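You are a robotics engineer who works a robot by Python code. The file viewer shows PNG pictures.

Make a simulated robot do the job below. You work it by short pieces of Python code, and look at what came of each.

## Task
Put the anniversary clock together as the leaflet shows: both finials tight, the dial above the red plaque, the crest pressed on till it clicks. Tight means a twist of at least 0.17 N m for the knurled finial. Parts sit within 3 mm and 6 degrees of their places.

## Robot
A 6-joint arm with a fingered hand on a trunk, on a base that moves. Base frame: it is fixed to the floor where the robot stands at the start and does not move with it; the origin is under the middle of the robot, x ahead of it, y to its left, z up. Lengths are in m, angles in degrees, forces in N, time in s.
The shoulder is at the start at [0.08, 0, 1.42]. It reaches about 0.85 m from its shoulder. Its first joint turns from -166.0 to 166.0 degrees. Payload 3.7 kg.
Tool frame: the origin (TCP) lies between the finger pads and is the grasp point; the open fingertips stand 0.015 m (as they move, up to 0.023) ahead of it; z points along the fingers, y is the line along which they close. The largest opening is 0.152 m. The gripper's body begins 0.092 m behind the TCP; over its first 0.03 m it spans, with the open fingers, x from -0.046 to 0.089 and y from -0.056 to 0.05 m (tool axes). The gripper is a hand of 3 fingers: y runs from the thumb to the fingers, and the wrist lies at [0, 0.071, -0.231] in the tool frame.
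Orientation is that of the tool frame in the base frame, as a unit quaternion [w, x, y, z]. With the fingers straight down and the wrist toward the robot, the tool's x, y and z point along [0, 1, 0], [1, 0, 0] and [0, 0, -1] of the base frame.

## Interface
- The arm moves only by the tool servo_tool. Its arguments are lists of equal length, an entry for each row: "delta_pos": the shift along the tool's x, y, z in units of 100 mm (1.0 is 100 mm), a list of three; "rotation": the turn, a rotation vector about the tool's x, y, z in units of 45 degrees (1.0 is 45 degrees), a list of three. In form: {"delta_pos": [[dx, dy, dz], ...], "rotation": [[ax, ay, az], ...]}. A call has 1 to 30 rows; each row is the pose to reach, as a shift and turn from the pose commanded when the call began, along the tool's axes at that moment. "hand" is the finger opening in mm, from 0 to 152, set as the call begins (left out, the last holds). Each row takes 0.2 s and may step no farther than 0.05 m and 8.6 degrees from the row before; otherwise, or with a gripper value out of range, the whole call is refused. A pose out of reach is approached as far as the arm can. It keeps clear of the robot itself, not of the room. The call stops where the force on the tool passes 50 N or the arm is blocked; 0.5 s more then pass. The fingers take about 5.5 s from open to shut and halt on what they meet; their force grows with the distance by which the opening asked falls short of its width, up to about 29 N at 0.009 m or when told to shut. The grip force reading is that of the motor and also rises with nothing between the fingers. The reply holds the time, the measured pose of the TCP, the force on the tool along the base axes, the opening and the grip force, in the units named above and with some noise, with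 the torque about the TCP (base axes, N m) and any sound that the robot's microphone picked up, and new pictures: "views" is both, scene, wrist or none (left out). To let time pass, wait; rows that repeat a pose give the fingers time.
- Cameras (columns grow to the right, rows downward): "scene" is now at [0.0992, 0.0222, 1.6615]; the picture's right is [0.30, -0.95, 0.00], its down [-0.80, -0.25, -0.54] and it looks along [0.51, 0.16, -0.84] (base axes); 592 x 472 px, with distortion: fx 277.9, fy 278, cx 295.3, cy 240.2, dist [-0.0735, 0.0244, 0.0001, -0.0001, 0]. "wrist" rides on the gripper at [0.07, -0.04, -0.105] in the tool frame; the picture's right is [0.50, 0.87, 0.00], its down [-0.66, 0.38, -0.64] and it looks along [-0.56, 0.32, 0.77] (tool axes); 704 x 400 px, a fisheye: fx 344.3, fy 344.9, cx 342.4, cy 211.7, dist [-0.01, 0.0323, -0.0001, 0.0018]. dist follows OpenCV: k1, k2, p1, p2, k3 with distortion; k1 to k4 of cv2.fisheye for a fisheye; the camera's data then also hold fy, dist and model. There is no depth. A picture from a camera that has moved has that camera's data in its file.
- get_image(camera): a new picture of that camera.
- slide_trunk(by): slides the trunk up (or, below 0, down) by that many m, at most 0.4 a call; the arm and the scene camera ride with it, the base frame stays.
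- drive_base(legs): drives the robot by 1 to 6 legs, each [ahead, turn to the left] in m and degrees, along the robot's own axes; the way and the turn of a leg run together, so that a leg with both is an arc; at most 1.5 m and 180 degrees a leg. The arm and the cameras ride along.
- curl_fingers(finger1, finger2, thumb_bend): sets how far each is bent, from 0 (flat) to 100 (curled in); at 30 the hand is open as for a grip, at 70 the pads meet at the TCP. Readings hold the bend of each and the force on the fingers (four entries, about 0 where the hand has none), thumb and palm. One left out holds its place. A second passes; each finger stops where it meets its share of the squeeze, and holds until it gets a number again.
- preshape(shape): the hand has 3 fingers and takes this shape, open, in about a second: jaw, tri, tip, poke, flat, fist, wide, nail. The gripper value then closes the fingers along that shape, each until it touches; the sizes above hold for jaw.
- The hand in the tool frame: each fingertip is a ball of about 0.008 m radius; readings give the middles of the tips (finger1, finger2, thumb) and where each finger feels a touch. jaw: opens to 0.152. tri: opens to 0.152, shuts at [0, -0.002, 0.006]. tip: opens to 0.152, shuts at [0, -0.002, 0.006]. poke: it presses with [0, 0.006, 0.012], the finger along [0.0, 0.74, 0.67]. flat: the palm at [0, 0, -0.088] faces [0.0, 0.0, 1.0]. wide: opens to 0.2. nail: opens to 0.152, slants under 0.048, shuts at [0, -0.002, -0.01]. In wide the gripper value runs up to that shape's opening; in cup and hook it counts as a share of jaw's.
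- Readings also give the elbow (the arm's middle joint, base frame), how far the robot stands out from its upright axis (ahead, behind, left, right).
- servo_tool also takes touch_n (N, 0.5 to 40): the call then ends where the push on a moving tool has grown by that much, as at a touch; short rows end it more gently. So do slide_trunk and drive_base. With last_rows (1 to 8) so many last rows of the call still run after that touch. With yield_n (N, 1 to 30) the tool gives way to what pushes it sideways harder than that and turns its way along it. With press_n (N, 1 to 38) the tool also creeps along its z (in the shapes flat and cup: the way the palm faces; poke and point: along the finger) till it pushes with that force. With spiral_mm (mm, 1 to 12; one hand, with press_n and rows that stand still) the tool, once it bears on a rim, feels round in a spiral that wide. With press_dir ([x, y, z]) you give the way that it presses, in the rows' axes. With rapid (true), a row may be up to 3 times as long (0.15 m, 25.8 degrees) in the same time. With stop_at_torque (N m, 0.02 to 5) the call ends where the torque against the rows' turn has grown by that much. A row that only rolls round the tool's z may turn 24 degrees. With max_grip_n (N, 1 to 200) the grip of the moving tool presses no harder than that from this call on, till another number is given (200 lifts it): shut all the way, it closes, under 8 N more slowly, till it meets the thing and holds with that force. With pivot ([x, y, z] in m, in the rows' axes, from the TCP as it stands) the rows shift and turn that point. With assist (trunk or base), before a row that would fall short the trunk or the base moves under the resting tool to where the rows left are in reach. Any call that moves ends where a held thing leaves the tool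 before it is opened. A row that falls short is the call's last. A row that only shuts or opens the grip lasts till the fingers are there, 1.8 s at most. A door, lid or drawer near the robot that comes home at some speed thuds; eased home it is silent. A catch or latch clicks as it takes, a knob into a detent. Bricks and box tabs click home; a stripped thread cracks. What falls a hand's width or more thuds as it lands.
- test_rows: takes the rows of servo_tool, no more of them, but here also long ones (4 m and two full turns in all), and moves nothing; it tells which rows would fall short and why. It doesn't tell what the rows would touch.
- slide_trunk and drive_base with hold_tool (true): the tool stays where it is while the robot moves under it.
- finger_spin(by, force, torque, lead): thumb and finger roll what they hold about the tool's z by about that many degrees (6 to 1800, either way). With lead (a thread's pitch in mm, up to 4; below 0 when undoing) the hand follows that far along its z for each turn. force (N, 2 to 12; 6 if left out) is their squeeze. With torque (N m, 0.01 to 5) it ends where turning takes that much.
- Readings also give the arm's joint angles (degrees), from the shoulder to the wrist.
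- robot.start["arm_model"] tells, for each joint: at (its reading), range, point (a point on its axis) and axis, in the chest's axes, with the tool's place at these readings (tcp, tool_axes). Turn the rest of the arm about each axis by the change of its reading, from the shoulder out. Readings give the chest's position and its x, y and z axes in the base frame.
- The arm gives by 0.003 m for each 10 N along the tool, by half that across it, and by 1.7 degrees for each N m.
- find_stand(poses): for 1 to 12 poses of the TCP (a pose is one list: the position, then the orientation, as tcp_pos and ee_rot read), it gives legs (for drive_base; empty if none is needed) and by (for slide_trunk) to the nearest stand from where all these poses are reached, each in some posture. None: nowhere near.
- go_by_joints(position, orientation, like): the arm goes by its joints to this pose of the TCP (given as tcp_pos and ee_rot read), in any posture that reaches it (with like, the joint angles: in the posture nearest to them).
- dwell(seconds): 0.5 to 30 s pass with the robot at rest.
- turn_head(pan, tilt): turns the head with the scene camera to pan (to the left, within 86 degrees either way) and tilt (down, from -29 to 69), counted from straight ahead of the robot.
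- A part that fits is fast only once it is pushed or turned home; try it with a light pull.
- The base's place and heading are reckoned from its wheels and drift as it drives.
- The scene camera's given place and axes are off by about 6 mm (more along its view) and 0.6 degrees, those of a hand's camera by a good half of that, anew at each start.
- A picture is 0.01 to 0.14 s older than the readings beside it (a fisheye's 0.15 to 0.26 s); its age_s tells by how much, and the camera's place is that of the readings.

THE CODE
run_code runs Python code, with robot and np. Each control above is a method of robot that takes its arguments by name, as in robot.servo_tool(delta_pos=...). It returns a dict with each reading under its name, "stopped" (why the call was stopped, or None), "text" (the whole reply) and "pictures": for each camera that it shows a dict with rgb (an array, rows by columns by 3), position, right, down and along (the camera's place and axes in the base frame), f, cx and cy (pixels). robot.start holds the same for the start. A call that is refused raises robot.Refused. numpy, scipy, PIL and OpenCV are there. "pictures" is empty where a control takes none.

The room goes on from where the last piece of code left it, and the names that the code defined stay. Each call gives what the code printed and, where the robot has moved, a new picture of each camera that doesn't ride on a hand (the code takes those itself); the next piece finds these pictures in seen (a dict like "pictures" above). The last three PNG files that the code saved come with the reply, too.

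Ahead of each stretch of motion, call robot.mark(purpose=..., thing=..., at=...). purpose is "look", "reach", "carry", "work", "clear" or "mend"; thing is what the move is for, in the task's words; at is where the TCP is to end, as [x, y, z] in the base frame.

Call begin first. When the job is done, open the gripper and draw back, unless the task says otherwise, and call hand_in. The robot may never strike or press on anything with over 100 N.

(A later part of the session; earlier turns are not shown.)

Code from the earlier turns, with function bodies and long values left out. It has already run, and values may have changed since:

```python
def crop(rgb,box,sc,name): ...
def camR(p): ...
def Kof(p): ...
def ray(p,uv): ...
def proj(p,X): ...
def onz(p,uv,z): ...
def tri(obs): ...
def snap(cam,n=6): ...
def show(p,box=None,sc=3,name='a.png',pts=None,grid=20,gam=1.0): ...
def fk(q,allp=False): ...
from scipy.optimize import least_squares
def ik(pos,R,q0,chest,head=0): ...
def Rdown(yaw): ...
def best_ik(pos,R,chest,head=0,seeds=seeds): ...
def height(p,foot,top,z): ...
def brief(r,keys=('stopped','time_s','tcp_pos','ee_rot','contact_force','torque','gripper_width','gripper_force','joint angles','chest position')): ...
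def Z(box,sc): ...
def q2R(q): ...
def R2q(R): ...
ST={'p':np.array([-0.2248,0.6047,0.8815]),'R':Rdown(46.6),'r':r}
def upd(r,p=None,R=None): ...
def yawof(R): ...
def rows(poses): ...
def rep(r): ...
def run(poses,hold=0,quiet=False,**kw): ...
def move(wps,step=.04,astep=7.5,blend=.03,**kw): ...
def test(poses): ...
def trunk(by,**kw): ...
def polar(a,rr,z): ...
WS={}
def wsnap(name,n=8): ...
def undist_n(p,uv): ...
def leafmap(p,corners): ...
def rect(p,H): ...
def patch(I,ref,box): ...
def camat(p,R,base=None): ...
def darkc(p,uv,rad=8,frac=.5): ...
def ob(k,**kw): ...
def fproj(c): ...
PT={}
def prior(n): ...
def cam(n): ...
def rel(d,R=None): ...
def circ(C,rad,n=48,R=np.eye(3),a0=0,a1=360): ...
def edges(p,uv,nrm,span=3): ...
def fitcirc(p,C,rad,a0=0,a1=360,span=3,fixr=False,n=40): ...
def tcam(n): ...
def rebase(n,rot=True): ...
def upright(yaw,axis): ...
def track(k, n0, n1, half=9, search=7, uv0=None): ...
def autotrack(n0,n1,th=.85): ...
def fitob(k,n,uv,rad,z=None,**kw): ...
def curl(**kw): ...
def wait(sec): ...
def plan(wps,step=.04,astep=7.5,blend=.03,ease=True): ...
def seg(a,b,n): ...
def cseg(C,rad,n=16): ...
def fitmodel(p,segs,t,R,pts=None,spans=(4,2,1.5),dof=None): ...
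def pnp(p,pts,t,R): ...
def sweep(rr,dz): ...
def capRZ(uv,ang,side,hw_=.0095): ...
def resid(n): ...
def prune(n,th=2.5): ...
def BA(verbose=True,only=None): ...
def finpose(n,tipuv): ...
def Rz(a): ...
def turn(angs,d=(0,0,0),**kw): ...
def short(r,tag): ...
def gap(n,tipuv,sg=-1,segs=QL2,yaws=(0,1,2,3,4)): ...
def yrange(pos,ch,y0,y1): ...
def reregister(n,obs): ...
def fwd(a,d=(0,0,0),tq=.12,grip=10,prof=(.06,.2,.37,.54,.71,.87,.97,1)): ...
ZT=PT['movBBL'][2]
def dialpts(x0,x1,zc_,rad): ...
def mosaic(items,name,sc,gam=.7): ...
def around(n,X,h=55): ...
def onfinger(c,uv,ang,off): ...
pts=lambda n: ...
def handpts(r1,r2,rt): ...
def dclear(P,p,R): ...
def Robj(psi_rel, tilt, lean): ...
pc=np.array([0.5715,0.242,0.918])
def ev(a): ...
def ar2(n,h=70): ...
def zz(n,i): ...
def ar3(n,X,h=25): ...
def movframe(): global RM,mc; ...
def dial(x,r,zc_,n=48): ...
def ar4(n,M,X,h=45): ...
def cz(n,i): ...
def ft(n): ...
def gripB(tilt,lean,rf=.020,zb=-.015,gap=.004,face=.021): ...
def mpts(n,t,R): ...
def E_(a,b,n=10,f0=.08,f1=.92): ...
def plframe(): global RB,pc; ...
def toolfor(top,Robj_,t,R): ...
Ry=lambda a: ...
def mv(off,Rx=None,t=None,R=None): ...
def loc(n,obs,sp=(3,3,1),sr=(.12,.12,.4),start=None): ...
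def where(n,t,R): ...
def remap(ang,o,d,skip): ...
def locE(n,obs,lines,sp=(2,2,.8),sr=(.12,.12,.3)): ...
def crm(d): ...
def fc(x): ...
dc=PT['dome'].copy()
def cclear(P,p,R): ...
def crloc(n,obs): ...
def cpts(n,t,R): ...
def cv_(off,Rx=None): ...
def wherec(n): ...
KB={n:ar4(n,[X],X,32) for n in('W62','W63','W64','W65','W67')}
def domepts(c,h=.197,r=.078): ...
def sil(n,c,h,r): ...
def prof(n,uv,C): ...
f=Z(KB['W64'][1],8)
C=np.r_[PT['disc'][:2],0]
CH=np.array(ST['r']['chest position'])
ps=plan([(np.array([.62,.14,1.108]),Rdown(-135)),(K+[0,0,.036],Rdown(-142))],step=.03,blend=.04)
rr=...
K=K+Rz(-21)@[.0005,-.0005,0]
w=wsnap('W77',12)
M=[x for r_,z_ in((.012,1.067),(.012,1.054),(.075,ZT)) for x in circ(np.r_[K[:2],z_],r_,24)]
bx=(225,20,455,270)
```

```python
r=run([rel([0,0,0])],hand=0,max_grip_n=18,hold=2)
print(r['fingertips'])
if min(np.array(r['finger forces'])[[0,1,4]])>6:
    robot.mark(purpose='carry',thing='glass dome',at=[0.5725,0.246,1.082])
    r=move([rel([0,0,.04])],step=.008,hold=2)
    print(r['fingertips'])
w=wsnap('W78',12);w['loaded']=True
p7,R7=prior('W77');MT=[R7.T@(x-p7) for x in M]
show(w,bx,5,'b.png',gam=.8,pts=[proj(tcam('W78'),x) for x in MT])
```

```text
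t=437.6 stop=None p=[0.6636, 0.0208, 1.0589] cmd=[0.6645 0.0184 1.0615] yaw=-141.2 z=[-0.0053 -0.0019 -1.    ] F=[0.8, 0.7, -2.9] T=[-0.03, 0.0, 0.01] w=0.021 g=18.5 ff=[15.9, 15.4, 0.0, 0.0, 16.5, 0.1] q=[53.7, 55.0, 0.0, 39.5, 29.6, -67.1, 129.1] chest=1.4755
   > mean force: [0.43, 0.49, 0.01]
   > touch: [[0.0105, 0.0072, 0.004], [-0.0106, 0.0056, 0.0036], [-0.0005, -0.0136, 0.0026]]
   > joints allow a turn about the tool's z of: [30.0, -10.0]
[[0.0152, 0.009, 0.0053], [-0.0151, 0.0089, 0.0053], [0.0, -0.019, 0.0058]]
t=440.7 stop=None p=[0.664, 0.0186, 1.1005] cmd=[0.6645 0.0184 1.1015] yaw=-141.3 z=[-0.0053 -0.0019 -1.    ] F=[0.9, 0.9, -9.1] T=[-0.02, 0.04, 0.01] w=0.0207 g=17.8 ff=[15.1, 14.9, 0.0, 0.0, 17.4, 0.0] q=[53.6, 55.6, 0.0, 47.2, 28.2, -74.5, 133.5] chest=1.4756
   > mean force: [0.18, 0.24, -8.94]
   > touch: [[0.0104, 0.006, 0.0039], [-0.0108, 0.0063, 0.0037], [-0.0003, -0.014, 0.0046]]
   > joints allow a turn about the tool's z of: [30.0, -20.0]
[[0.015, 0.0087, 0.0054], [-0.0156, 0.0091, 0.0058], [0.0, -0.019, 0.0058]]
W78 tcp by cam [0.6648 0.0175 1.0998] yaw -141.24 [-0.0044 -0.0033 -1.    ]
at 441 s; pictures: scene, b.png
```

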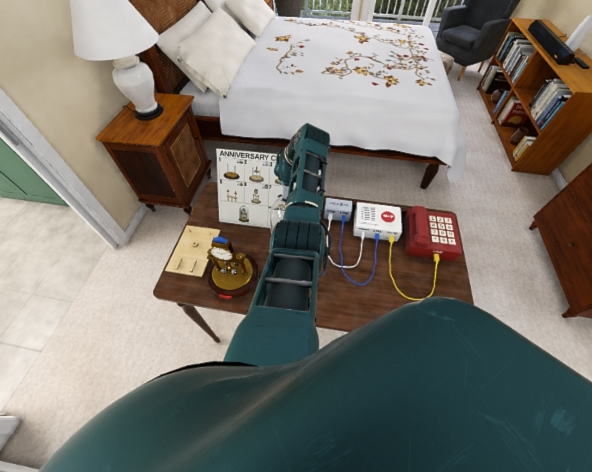

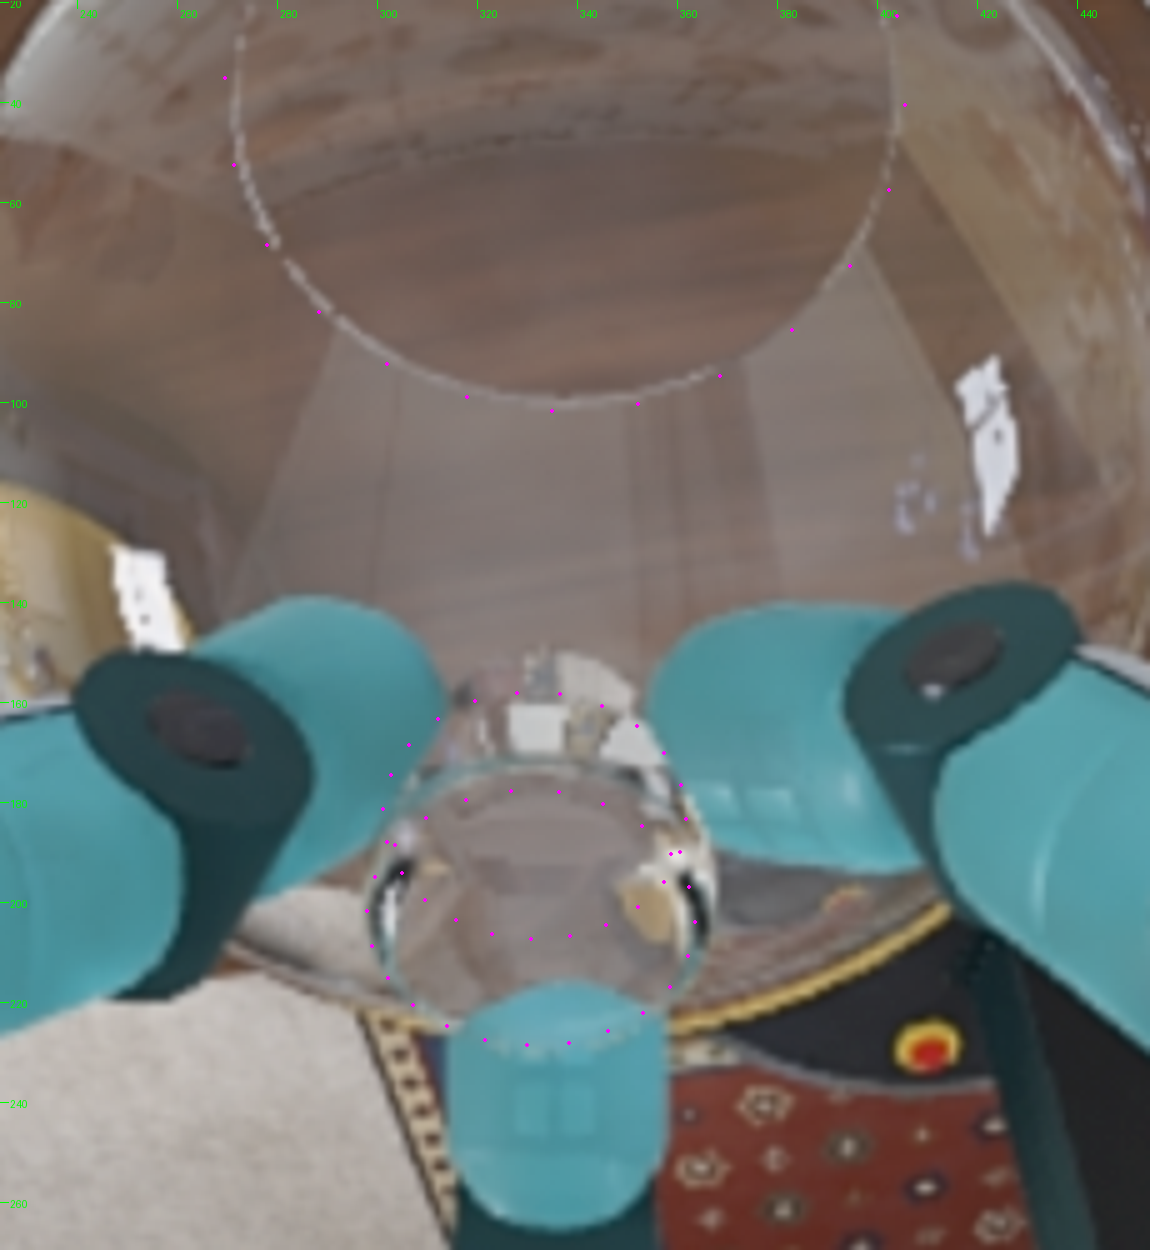

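```python
DC=(PT['disc']+(PT['rodL']+PT['rodR'])/2)/2;DC[2]=PT['disc'][2]
rebase('W78')
ps=plan([(np.array([.655,.06,1.326]),Rdown(-138)),(np.r_[DC[:2]+[.002,0],1.323],Rdown(-127))],step=.017,blend=.03)
rr=robot.test_rows(**rows(ps));print(len(ps),rr['text'])
print([(round(np.linalg.norm(x[0][:2]-DC[:2]),3),round(x[0][2]-.279,3)) for x in ps])
if rr['text'].startswith('every'):
    r=run(ps,hold=min(2,30-len(ps)))
    w=wsnap('W79',12);w['loaded']=True
    show(w,None,2,'a.png',gam=.8,grid=50)
    M2=list(circ(DC,.0735,36))+[PT[k] for k in('qBL','qBR','qFL','qFR','mTBL','mTBR')]
    bx=(245,0,435,150);show(w,bx,7,'b.png',gam=.8,pts=[proj(cam('W79'),x) for x in M2])
```

```text
29 every row is in reach
fingertips at the last pose, as now bent (base frame): [[0.582, 0.232, 1.318], [0.558, 0.25, 1.318], [0.587, 0.263, 1.318]]
[(np.float64(0.245), np.float64(0.829)), (np.float64(0.242), np.float64(0.845)), (np.float64(0.239), np.float64(0.861)), (np.float64(0.236), np.float64(0.877)), (np.float64(0.233), np.float64(0.894)), (np.float64(0.23), np.float64(0.91)), (np.float64(0.227), np.float64(0.926)), (np.float64(0.223), np.float64(0.942)), (np.float64(0.22), np.float64(0.958)), (np.float64(0.217), np.float64(0.974)), (np.float64(0.214), np.float64(0.991)), (np.float64(0.211), np.float64(1.007)), (np.float64(0.208), np.float64(1.022)), (np.float64(0.201), np.float64(1.034)), (np.float64(0.191), np.float64(1.042)), (np.float64(0.178), np.float64(1.046)), (np.float64(0.162), np.float64(1.046)), (np.float64(0.146), np.float64(1.046)), (np.float64(0.129), np.float64(1.046)), (np.float64(0.113), np.float64(1.046)), (np.float64(0.096), np.float64(1.045)), (np.float64(0.08), np.float64(1.045)), (np.float64(0.063), np.float64(1.045)), (np.float64(0.047), np.float64(1.045)), (np.float64(0.03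), np.float64(1.044)), (np.float64(0.014), np.float64(1.044)), (np.float64(0.004), np.float64(1.044)), (np.float64(0.002), np.float64(1.044)), (np.float64(0.002), np.float64(1.044))]
t=448.0 stop=None p=[0.5754, 0.2474, 1.3233] cmd=[0.5745 0.2461 1.323 ] yaw=-127.1 z=[ 0.0013  0.0038 -1.    ] F=[-0.5, 0.5, -8.7] T=[-0.03, -0.01, 0.02] w=0.02 g=17.9 ff=[15.7, 15.9, 0.0, 0.0, 17.3, 0.0] q=[29.8, 64.7, 0.0, 80.6, 23.5, -109.1, 159.0] chest=1.4758
   > touch: [[0.0106, 0.0065, 0.0039], [-0.0116, 0.0057, 0.0039], [0.0003, -0.0148, 0.0036]]
   > joints allow a turn about the tool's z of: [20.0, -30.0]
W79 tcp by cam [0.5745 0.2471 1.3236] yaw -127.17 [ 0.0017  0.0052 -1.    ]
at 448 s; pictures: scene, a.png, b.png
```

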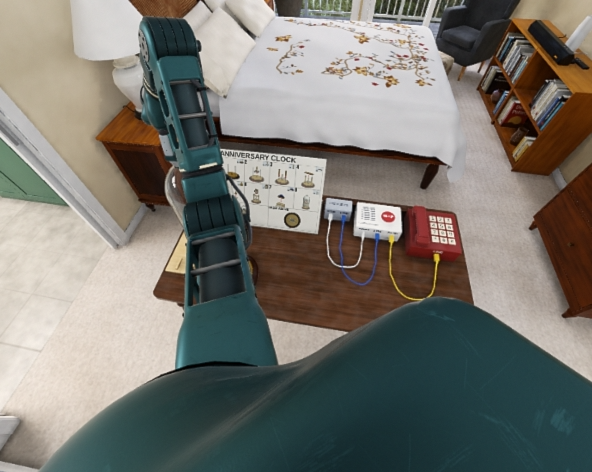

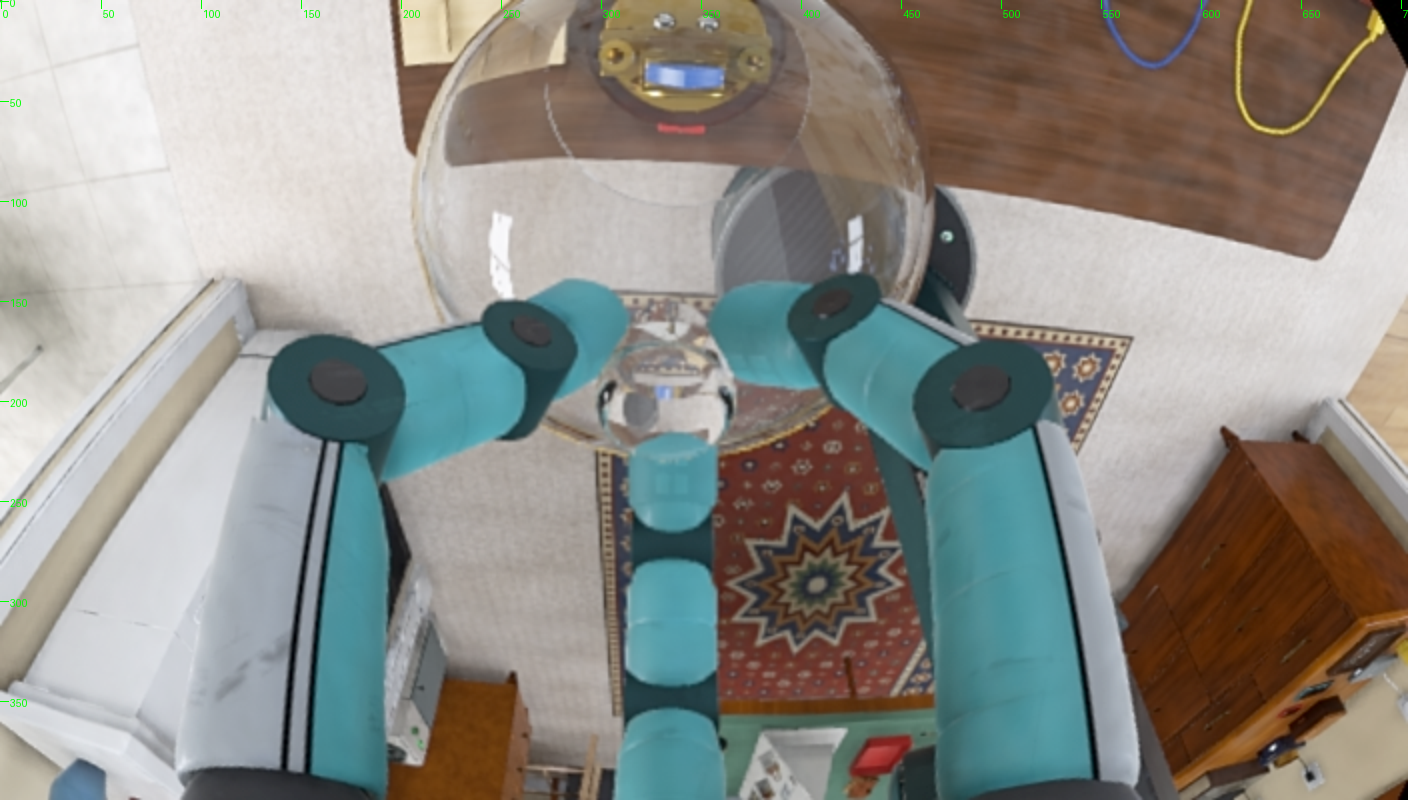

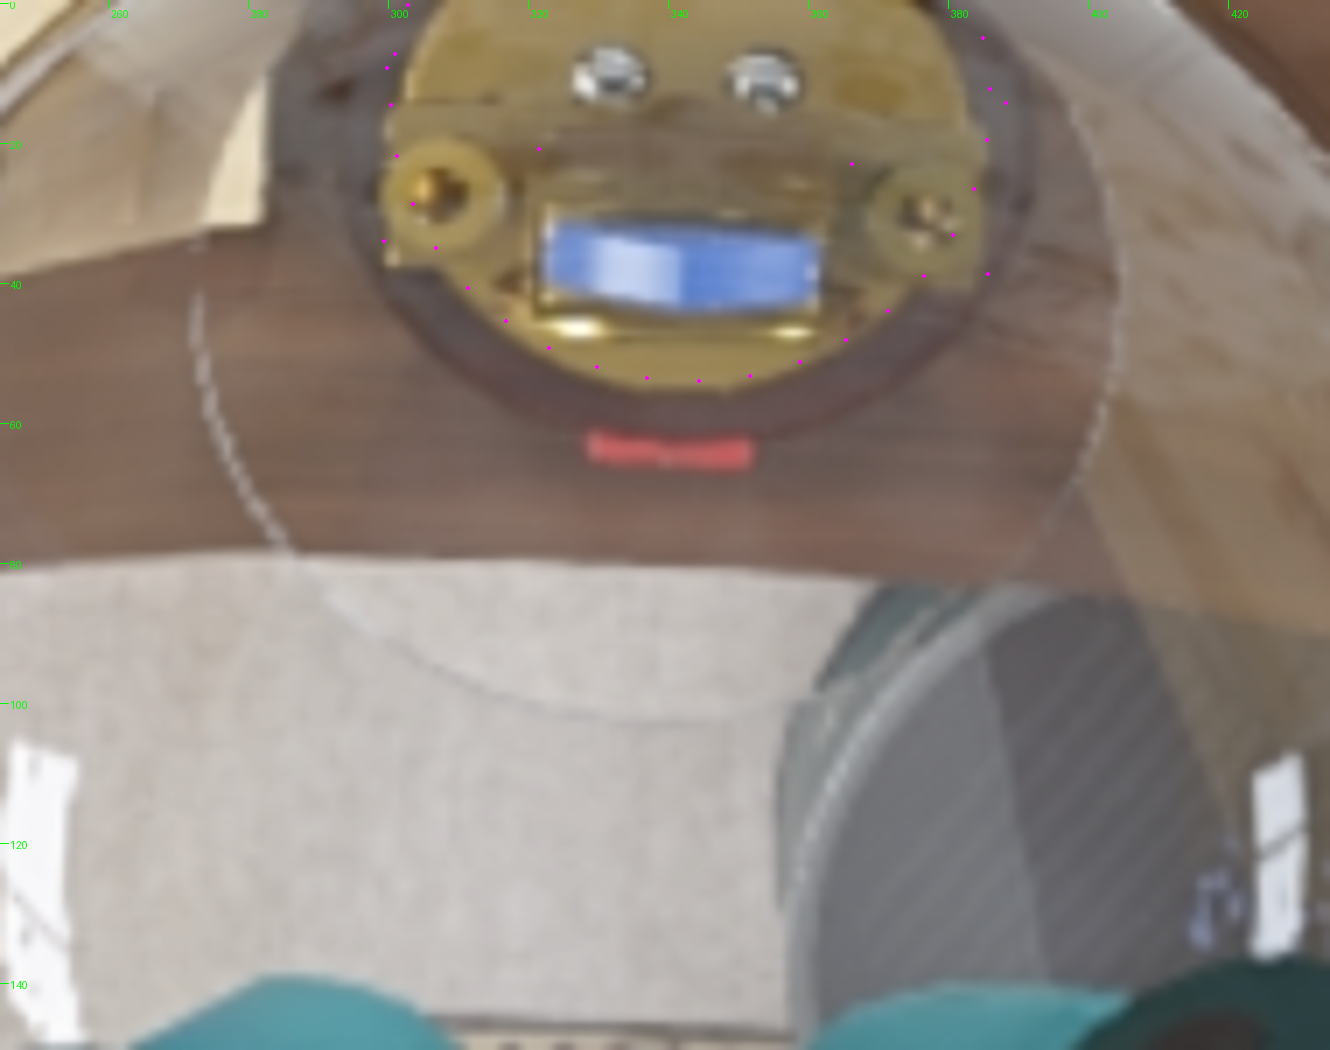

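```python
def cfit(n,uvs,z_):
    X=np.array([onz(cam(n),uv,z_) for uv in uvs])[:,:2]
    so=least_squares(lambda x:np.linalg.norm(X-x[:2],axis=1)-x[2],np.r_[DC[:2],.074]);return so.x,np.abs(so.fun).max()
z=Z(bx,7)
rim=[z(*u) for u in((196,320),(212,420),(275,535),(450,675),(640,722),(800,704),(1082,475),(1112,360),(1110,200))]
dsk=[z(*u) for u in((438,5),(406,90),(445,272),(530,345),(690,393),(830,362),(915,295),(972,115),(935,5))]
a=cfit('W79',rim,prior('W79')[0][2]-.279);b=cfit('W79',dsk,.8085);print(a,b,'rim-disc mm',((a[0]-b[0])*1e3).round(1))
```

```text
(array([0.5712, 0.2508, 0.0732]), np.float64(0.0008103564690123827)) (array([0.5646, 0.2476, 0.0699]), np.float64(0.0011956047248338902)) rim-disc mm [6.6 3.2 3.3]
at 448 s; pictures: none, as the robot has not moved
```

```python
rebase('W79');p0=ST['p'].copy()
r=move([(p0+[-.003,-.0012,-.03],Rdown(-128)),(np.r_[p0[:2]+[-.003,-.0012],1.218],Rdown(-128))],step=.011,blend=.01,hold=2)
w=wsnap('W80',12);w['loaded']=True
bx=(245,0,435,125);show(w,bx,8,'b.png',gam=1.1,pts=[proj(cam('W80'),x) for x in list(circ(DC,.0735,36))+list(circ(np.r_[DC[:2],w['tp'][2]-.279],.075,36))])
```

```text
t=451.5 stop=None p=[0.5715, 0.2463, 1.218] cmd=[0.5715 0.2459 1.218 ] yaw=-128.2 z=[-0.0039 -0.005  -1.    ] F=[0.7, -0.4, -8.4] T=[-0.01, 0.0, 0.03] w=0.0198 g=18.4 ff=[15.5, 14.6, 0.0, 0.0, 16.9, 0.0] q=[29.6, 51.7, 0.0, 83.2, 21.4, -99.8, 155.6] chest=1.4758
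   > mean force: [-0.46, 0.24, -9.0]
   > touch: [[0.0109, 0.0058, 0.0039], [-0.0111, 0.0065, 0.0043], [-0.0004, -0.0133, 0.0044]]
   > joints allow a turn about the tool's z of: [20.0, -50.0]
W80 tcp by cam [0.5726 0.2446 1.2184] yaw -128.16 [-0.0041 -0.0042 -1.    ]
at 451 s; pictures: scene, b.png
```

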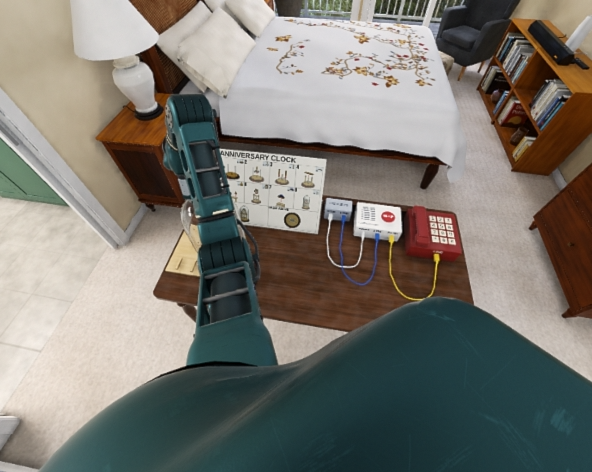

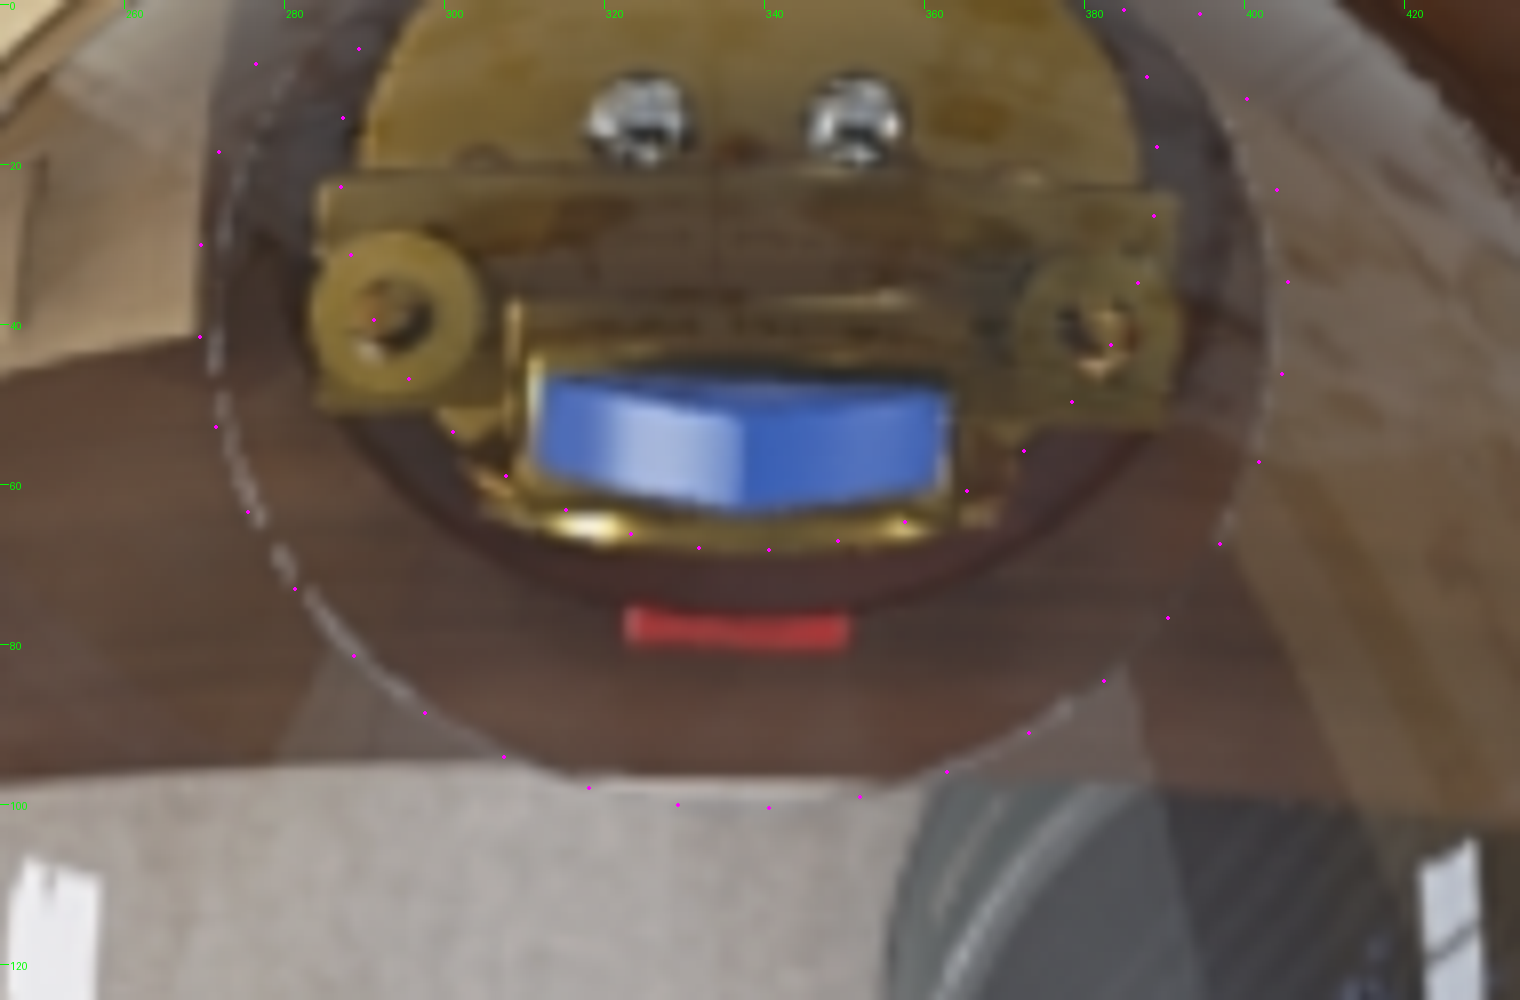

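```python
r=move([rel([0,0,-.117])],step=.005,touch_n=3,hold=2)
w=wsnap('W81',12);w['loaded']=True
show(w,bx,8,'b.png',gam=1.0,pts=[proj(cam('W81'),x) for x in list(circ(DC,.0735,36))+list(circ(np.r_[DC[:2],w['tp'][2]-.279],.075,36))])
show(w,bx,8,'a.png',gam=1.0)
```

```text
t=457.8 stop=None p=[0.5718, 0.2473, 1.1013] cmd=[0.5715 0.2459 1.101 ] yaw=-128.2 z=[-0.0039 -0.005  -1.    ] F=[0.5, 0.4, -9.0] T=[-0.02, 0.02, 0.01] w=0.0197 g=17.7 ff=[14.6, 13.9, 0.1, 0.1, 17.0, 0.0] q=[29.7, 41.4, 0.0, 76.5, 21.3, -84.0, 149.3] chest=1.4758
   > mean force: [0.54, -0.08, -8.82]
   > touch: [[0.011, 0.0056, 0.0034], [-0.011, 0.0058, 0.0035], [-0.0004, -0.014, 0.0042]]
   > joints allow a turn about the tool's z of: [20.0, -80.0]
W81 tcp by cam [0.5709 0.2458 1.1007] yaw -128.17 [-0.0034 -0.0049 -1.    ]
at 458 s; pictures: scene, b.png, a.png
```

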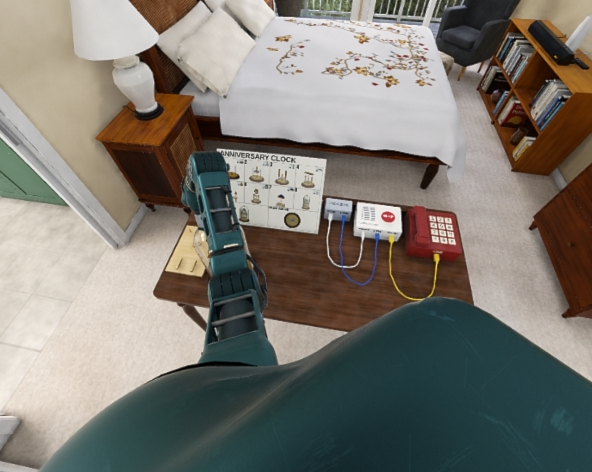

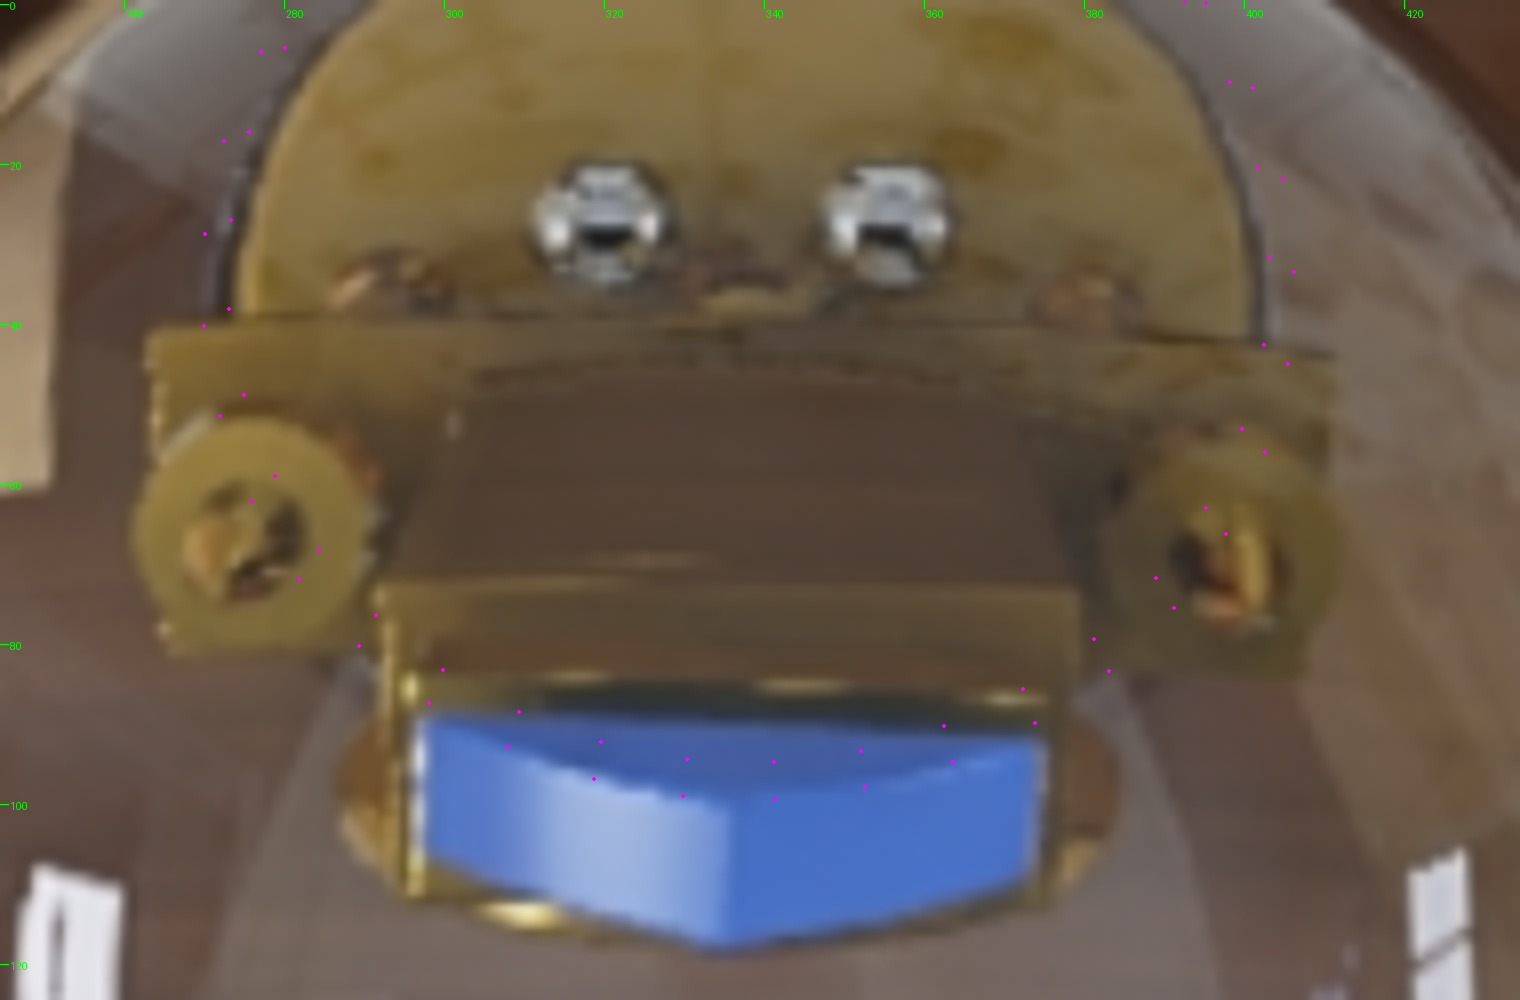

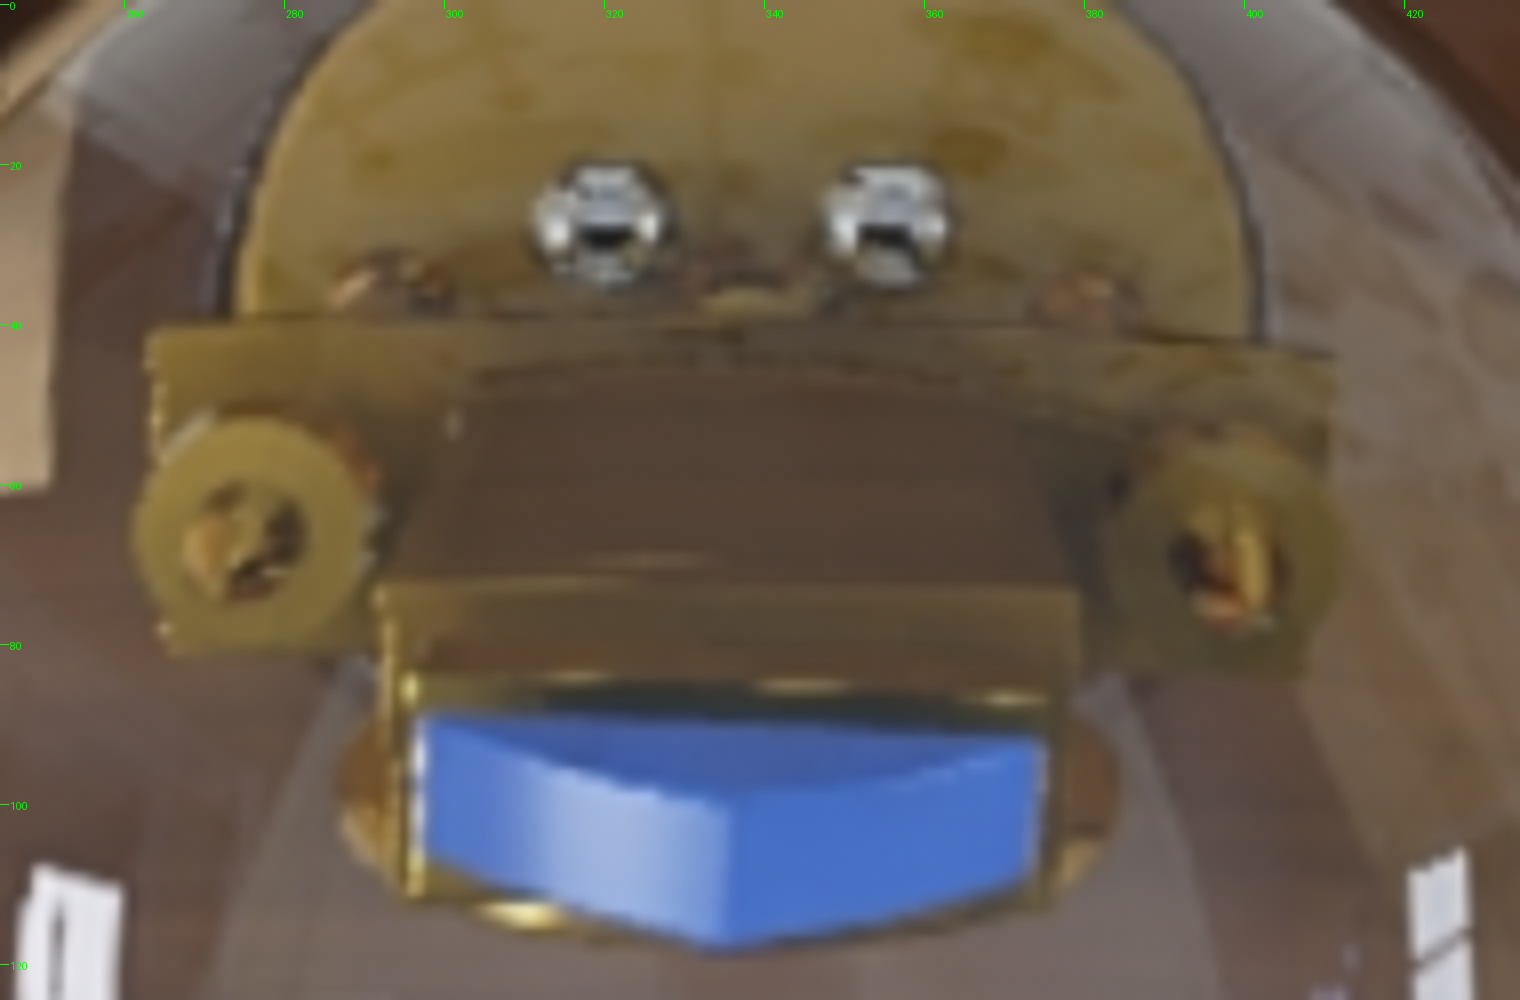

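```python
r=run([rel([0,0,-h]) for h in np.r_[.003,.006,np.arange(.008,.0251,.0013)]],touch_n=7,hold=1)
w=wsnap('W82',12);w['loaded']=True
show(w,bx,8,'a.png',gam=1.0)
```

```text
t=461.7 stop=stopped in row 17: the force on the tool changed by as much as was asked; the commanded pose now lies on the row's line, as far along as the tool got p=[0.5714, 0.2447, 1.0802] cmd=[0.5714 0.2447 1.0802] yaw=-128.2 z=[-0.0039 -0.005  -1.    ] F=[0.3, 1.1, -5.1] T=[0.01, 0.0, 0.01] w=0.0202 g=18.1 ff=[13.8, 13.8, 0.0, 0.1, 17.8, 0.0] q=[29.8, 40.2, 0.0, 74.4, 21.5, -80.9, 148.0] chest=1.4747
   > touch: [[0.0107, 0.0059, 0.0029], [-0.0113, 0.0066, 0.0032], [0.0001, -0.0142, 0.0021]]
   > joints allow a turn about the tool's z of: [20.0, -70.0]
   > stopped in row 17: the force on the tool changed by as much as was asked; the commanded pose now lies on the row's line, as far along as the tool got
W82 tcp by cam [0.5713 0.244  1.0814] yaw -128.08 [-0.0041 -0.0061 -1.    ]
at 462 s; pictures: scene, a.png
```

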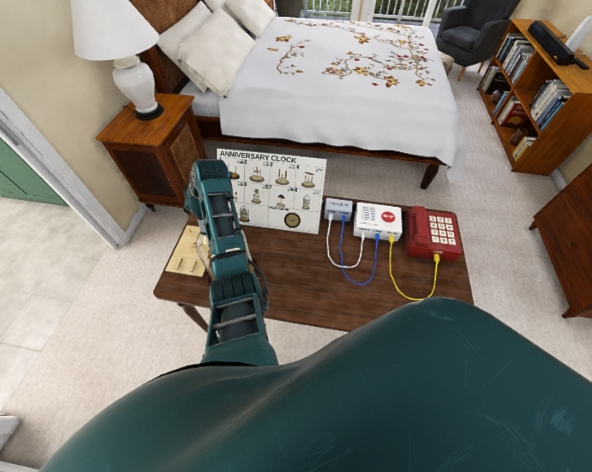

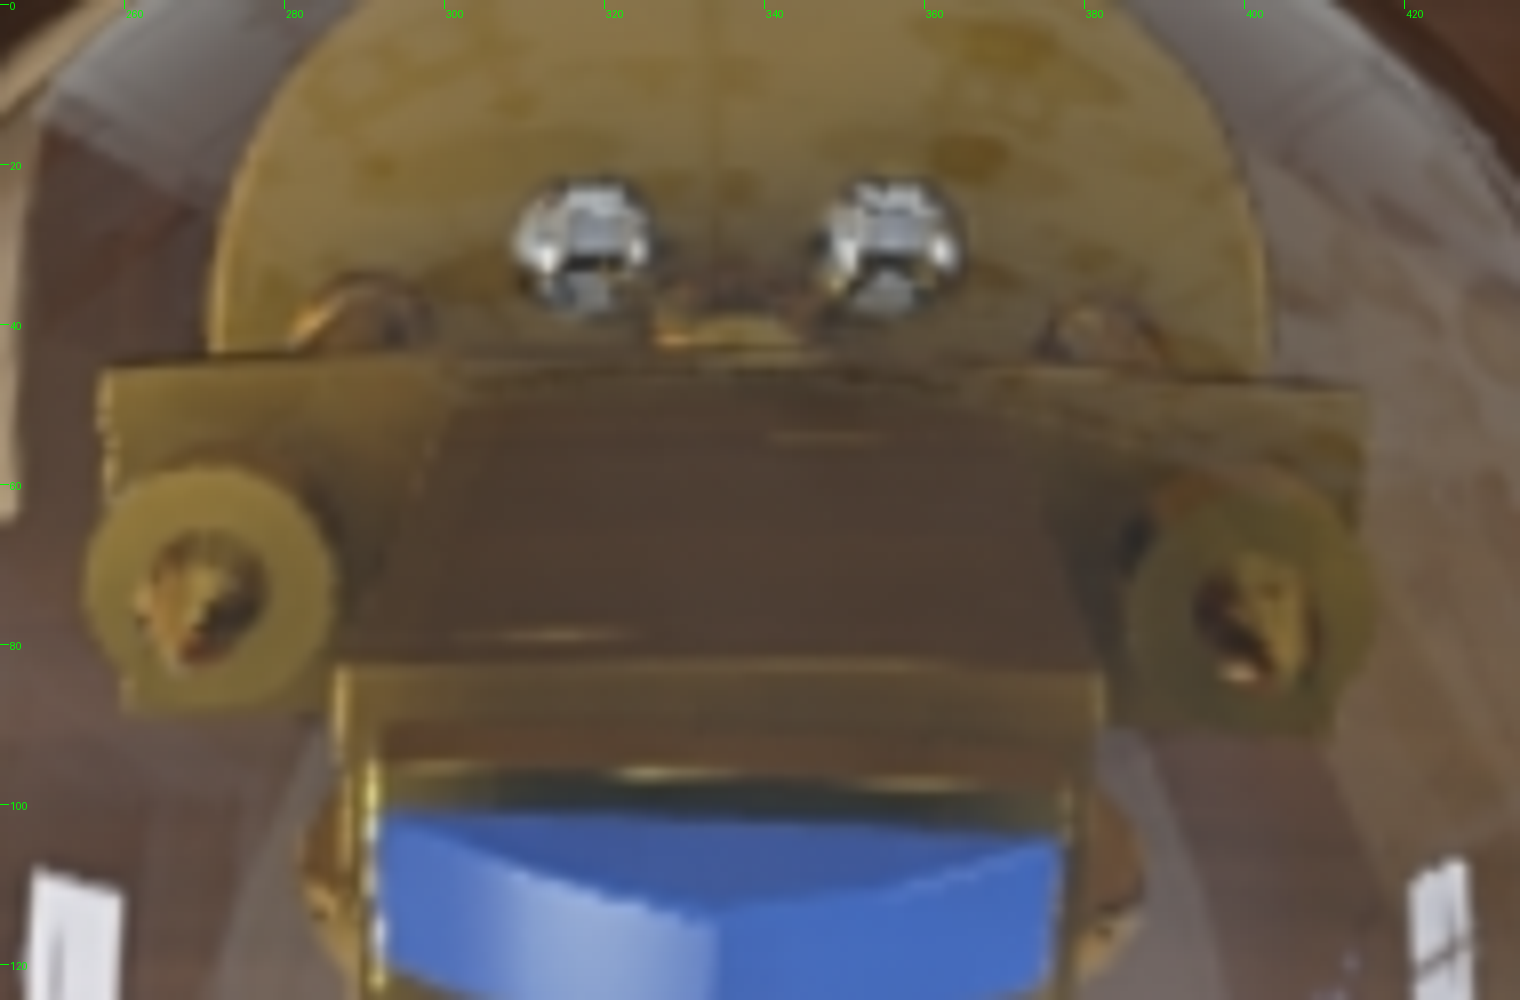

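```python
r=run([rel([0,0,-.0012])],hold=1)
end=np.array([.56,.03,1.14])
robot.mark(purpose='clear',thing='glass dome',at=end.tolist())
r=run([rel([0,0,0])],hand=60)
ps=plan([rel([0,0,.058]),(end,Rdown(-158))],step=.022,blend=.018)
rr=robot.test_rows(**rows(ps));print(rr['text'])
if rr['text'].startswith('every'):
    r=run(ps,hold=1)
    w=wsnap('W83',12);w['loaded']=True
    show(w,None,2,'a.png',gam=.75,grid=50)
    S6=snap('scene',12);show(S6,(150,140,480,340),4.5,'b.png',gam=.85)
```

```text
t=462.6 stop=None p=[0.5724, 0.2446, 1.082] cmd=[0.5714 0.2447 1.079 ] yaw=-128.0 z=[-0.0038 -0.005  -1.    ] F=[-1.8, 1.0, -5.7] T=[-0.02, 0.0, 0.0] w=0.0202 g=18.0 ff=[13.5, 13.8, 0.0, 0.0, 17.2, 0.0] q=[29.8, 40.3, 0.0, 74.1, 21.5, -80.7, 147.9] chest=1.4748
   > touch: [[0.0112, 0.0058, 0.0038], [-0.0109, 0.0062, 0.0037], [-0.0002, -0.0139, 0.0028]]
   > joints allow a turn about the tool's z of: [20.0, -70.0]
t=464.6 stop=None p=[0.5718, 0.2452, 1.0791] cmd=[0.5714 0.2447 1.079 ] yaw=-128.0 z=[-0.0038 -0.005  -1.    ] F=[1.2, -0.5, -0.4] T=[0.0, -0.01, -0.03] w=0.0596 g=0.0 ff=[0.0, 0.0, 0.0, 0.0, 0.0, 0.0] q=[29.9, 40.5, 0.0, 73.2, 21.6, -80.1, 147.6] chest=1.475
   > mean force: [-0.28, 0.2, -0.43]
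   > joints allow a turn about the tool's z of: [20.0, -70.0]
every row is in reach
fingertips at the last pose, as now bent (base frame): [[0.556, -0.007, 1.134], [0.531, 0.054, 1.134], [0.596, 0.045, 1.134]]
t=468.1 stop=None p=[0.5623, 0.0307, 1.1392] cmd=[0.56 0.03 1.14] yaw=-157.7 z=[ 0.0028  0.0078 -1.    ] F=[0.1, -0.2, -0.5] T=[-0.04, 0.02, 0.04] w=0.0596 g=0.1 ff=[0.0, 0.0, 0.0, 0.0, 0.1, 0.1] q=[52.1, 36.5, 0.0, 95.8, 17.6, -95.0, 159.8] chest=1.475
   > joints allow a turn about the tool's z of: [10.0, -60.0]
W83 tcp by cam [0.5624 0.03   1.1395] yaw -157.72 [ 0.0025  0.0068 -1.    ]
at 468 s; pictures: scene, a.png, b.png
```

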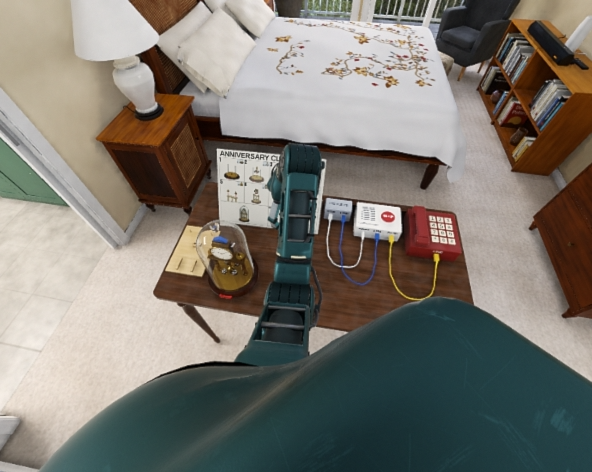

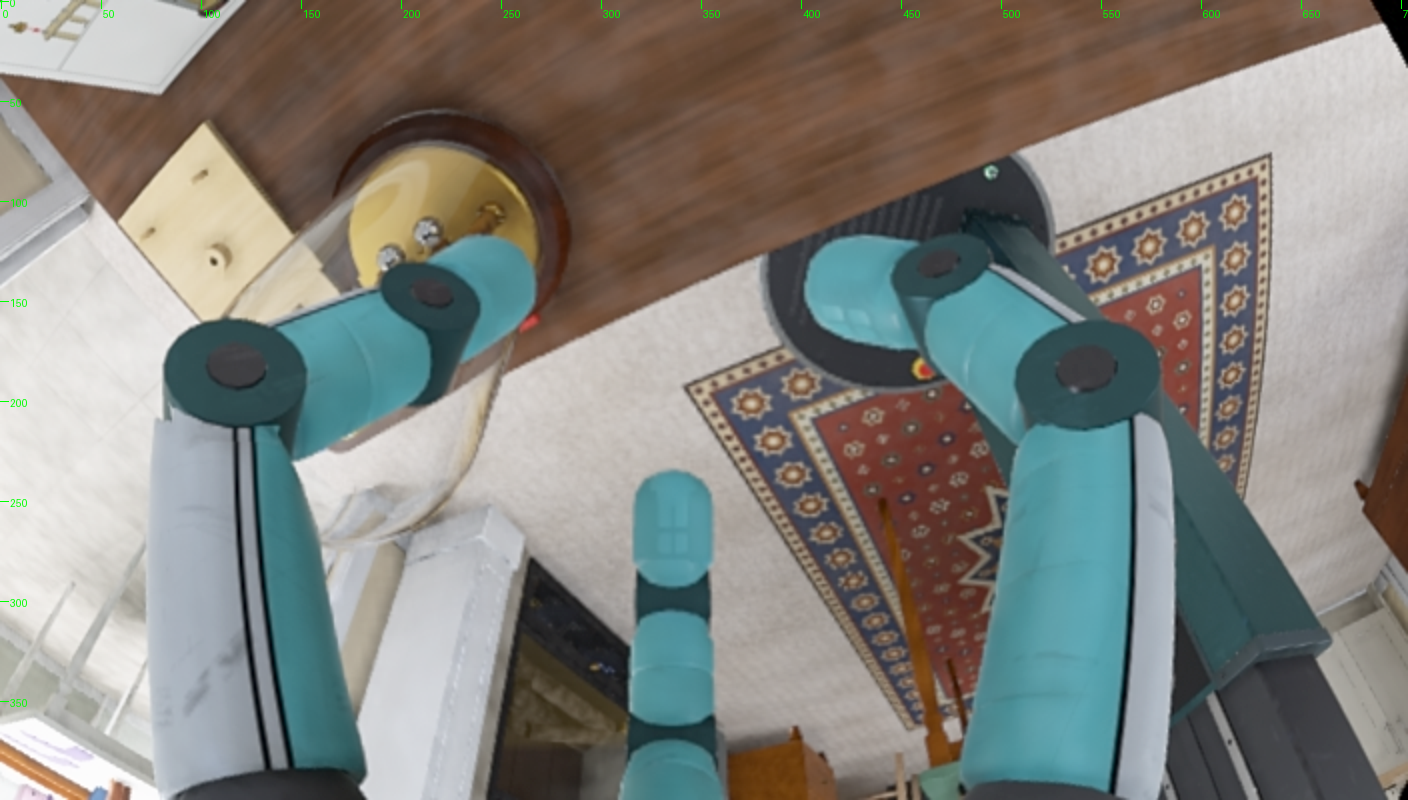

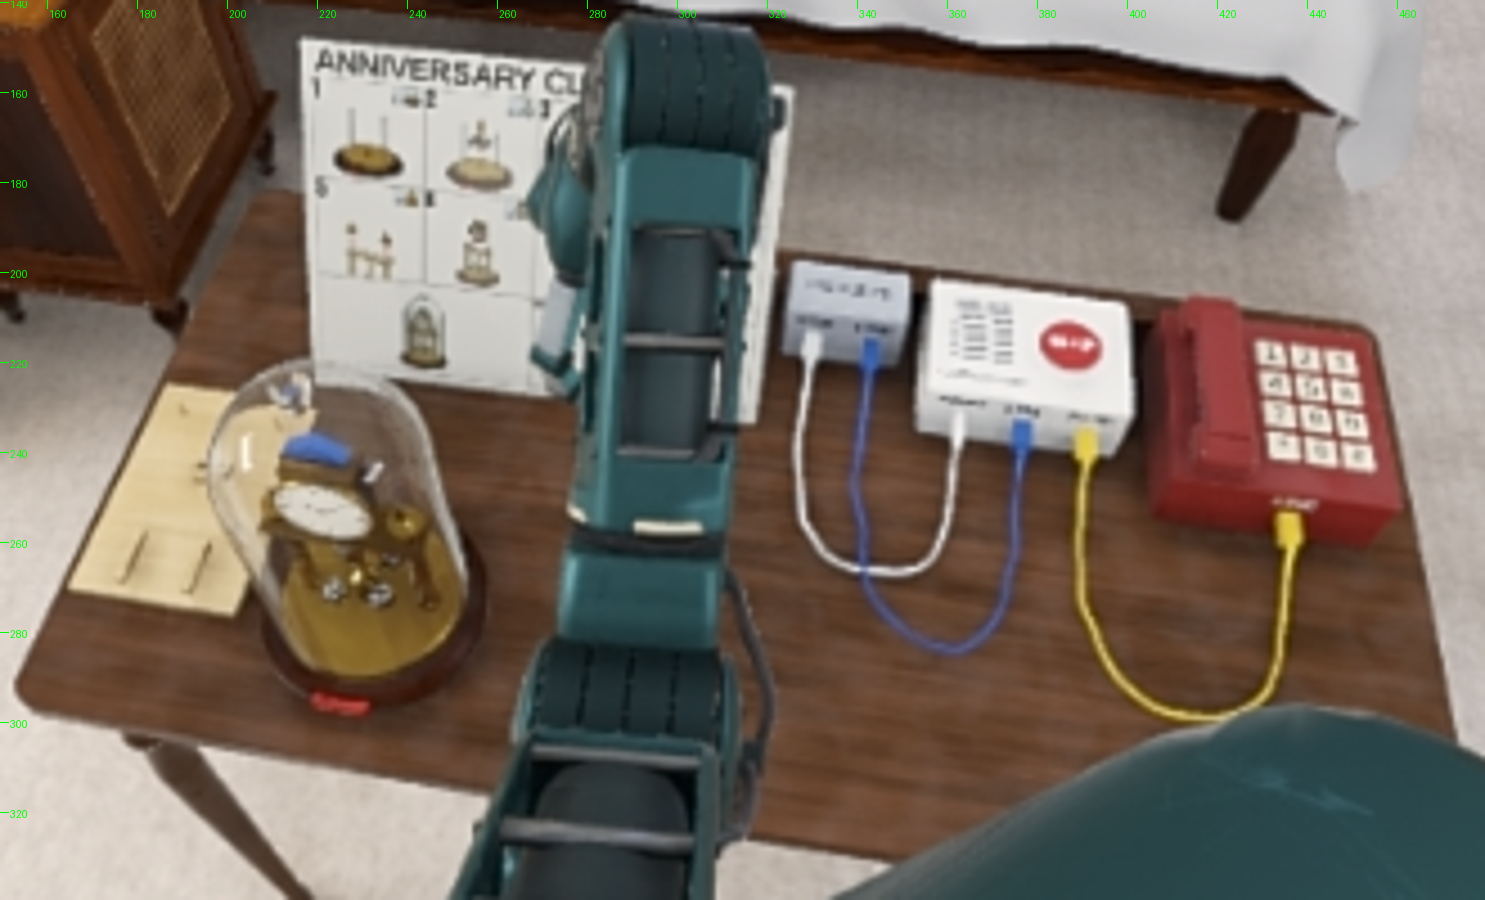

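```python
c_=cam('W83')
M=[x for r_,z_ in((.078,.802),(.078,.88),(.078,.96)) for x in circ(np.r_[DC[:2],z_],r_,48)]+[PT[k] for k in('tray3','tray4','boss')]
show(WS['W83'],(50,40,310,280),5,'a.png',gam=.65,pts=[proj(c_,x) for x in M])
show(WS['W83'],(155,45,295,175),8,'c.png',gam=.55)
M=[np.r_[DC[:2],1.080],PT['mtop']+[0,0,.0235]]+list(circ(DC,.0735,24))
M68=[x for x in circ(np.r_[DC[:2],.802],.0738,70)]
mosaic([(S6,(185,205,275,305),[proj(S6,x) for x in M]),(WS['W68'],(80,40,170,140),[proj(cam('W68'),x) for x in M68])],'b.png',9,gam=.7)
```

```text
at 468 s; pictures: a.png, c.png, b.png
```

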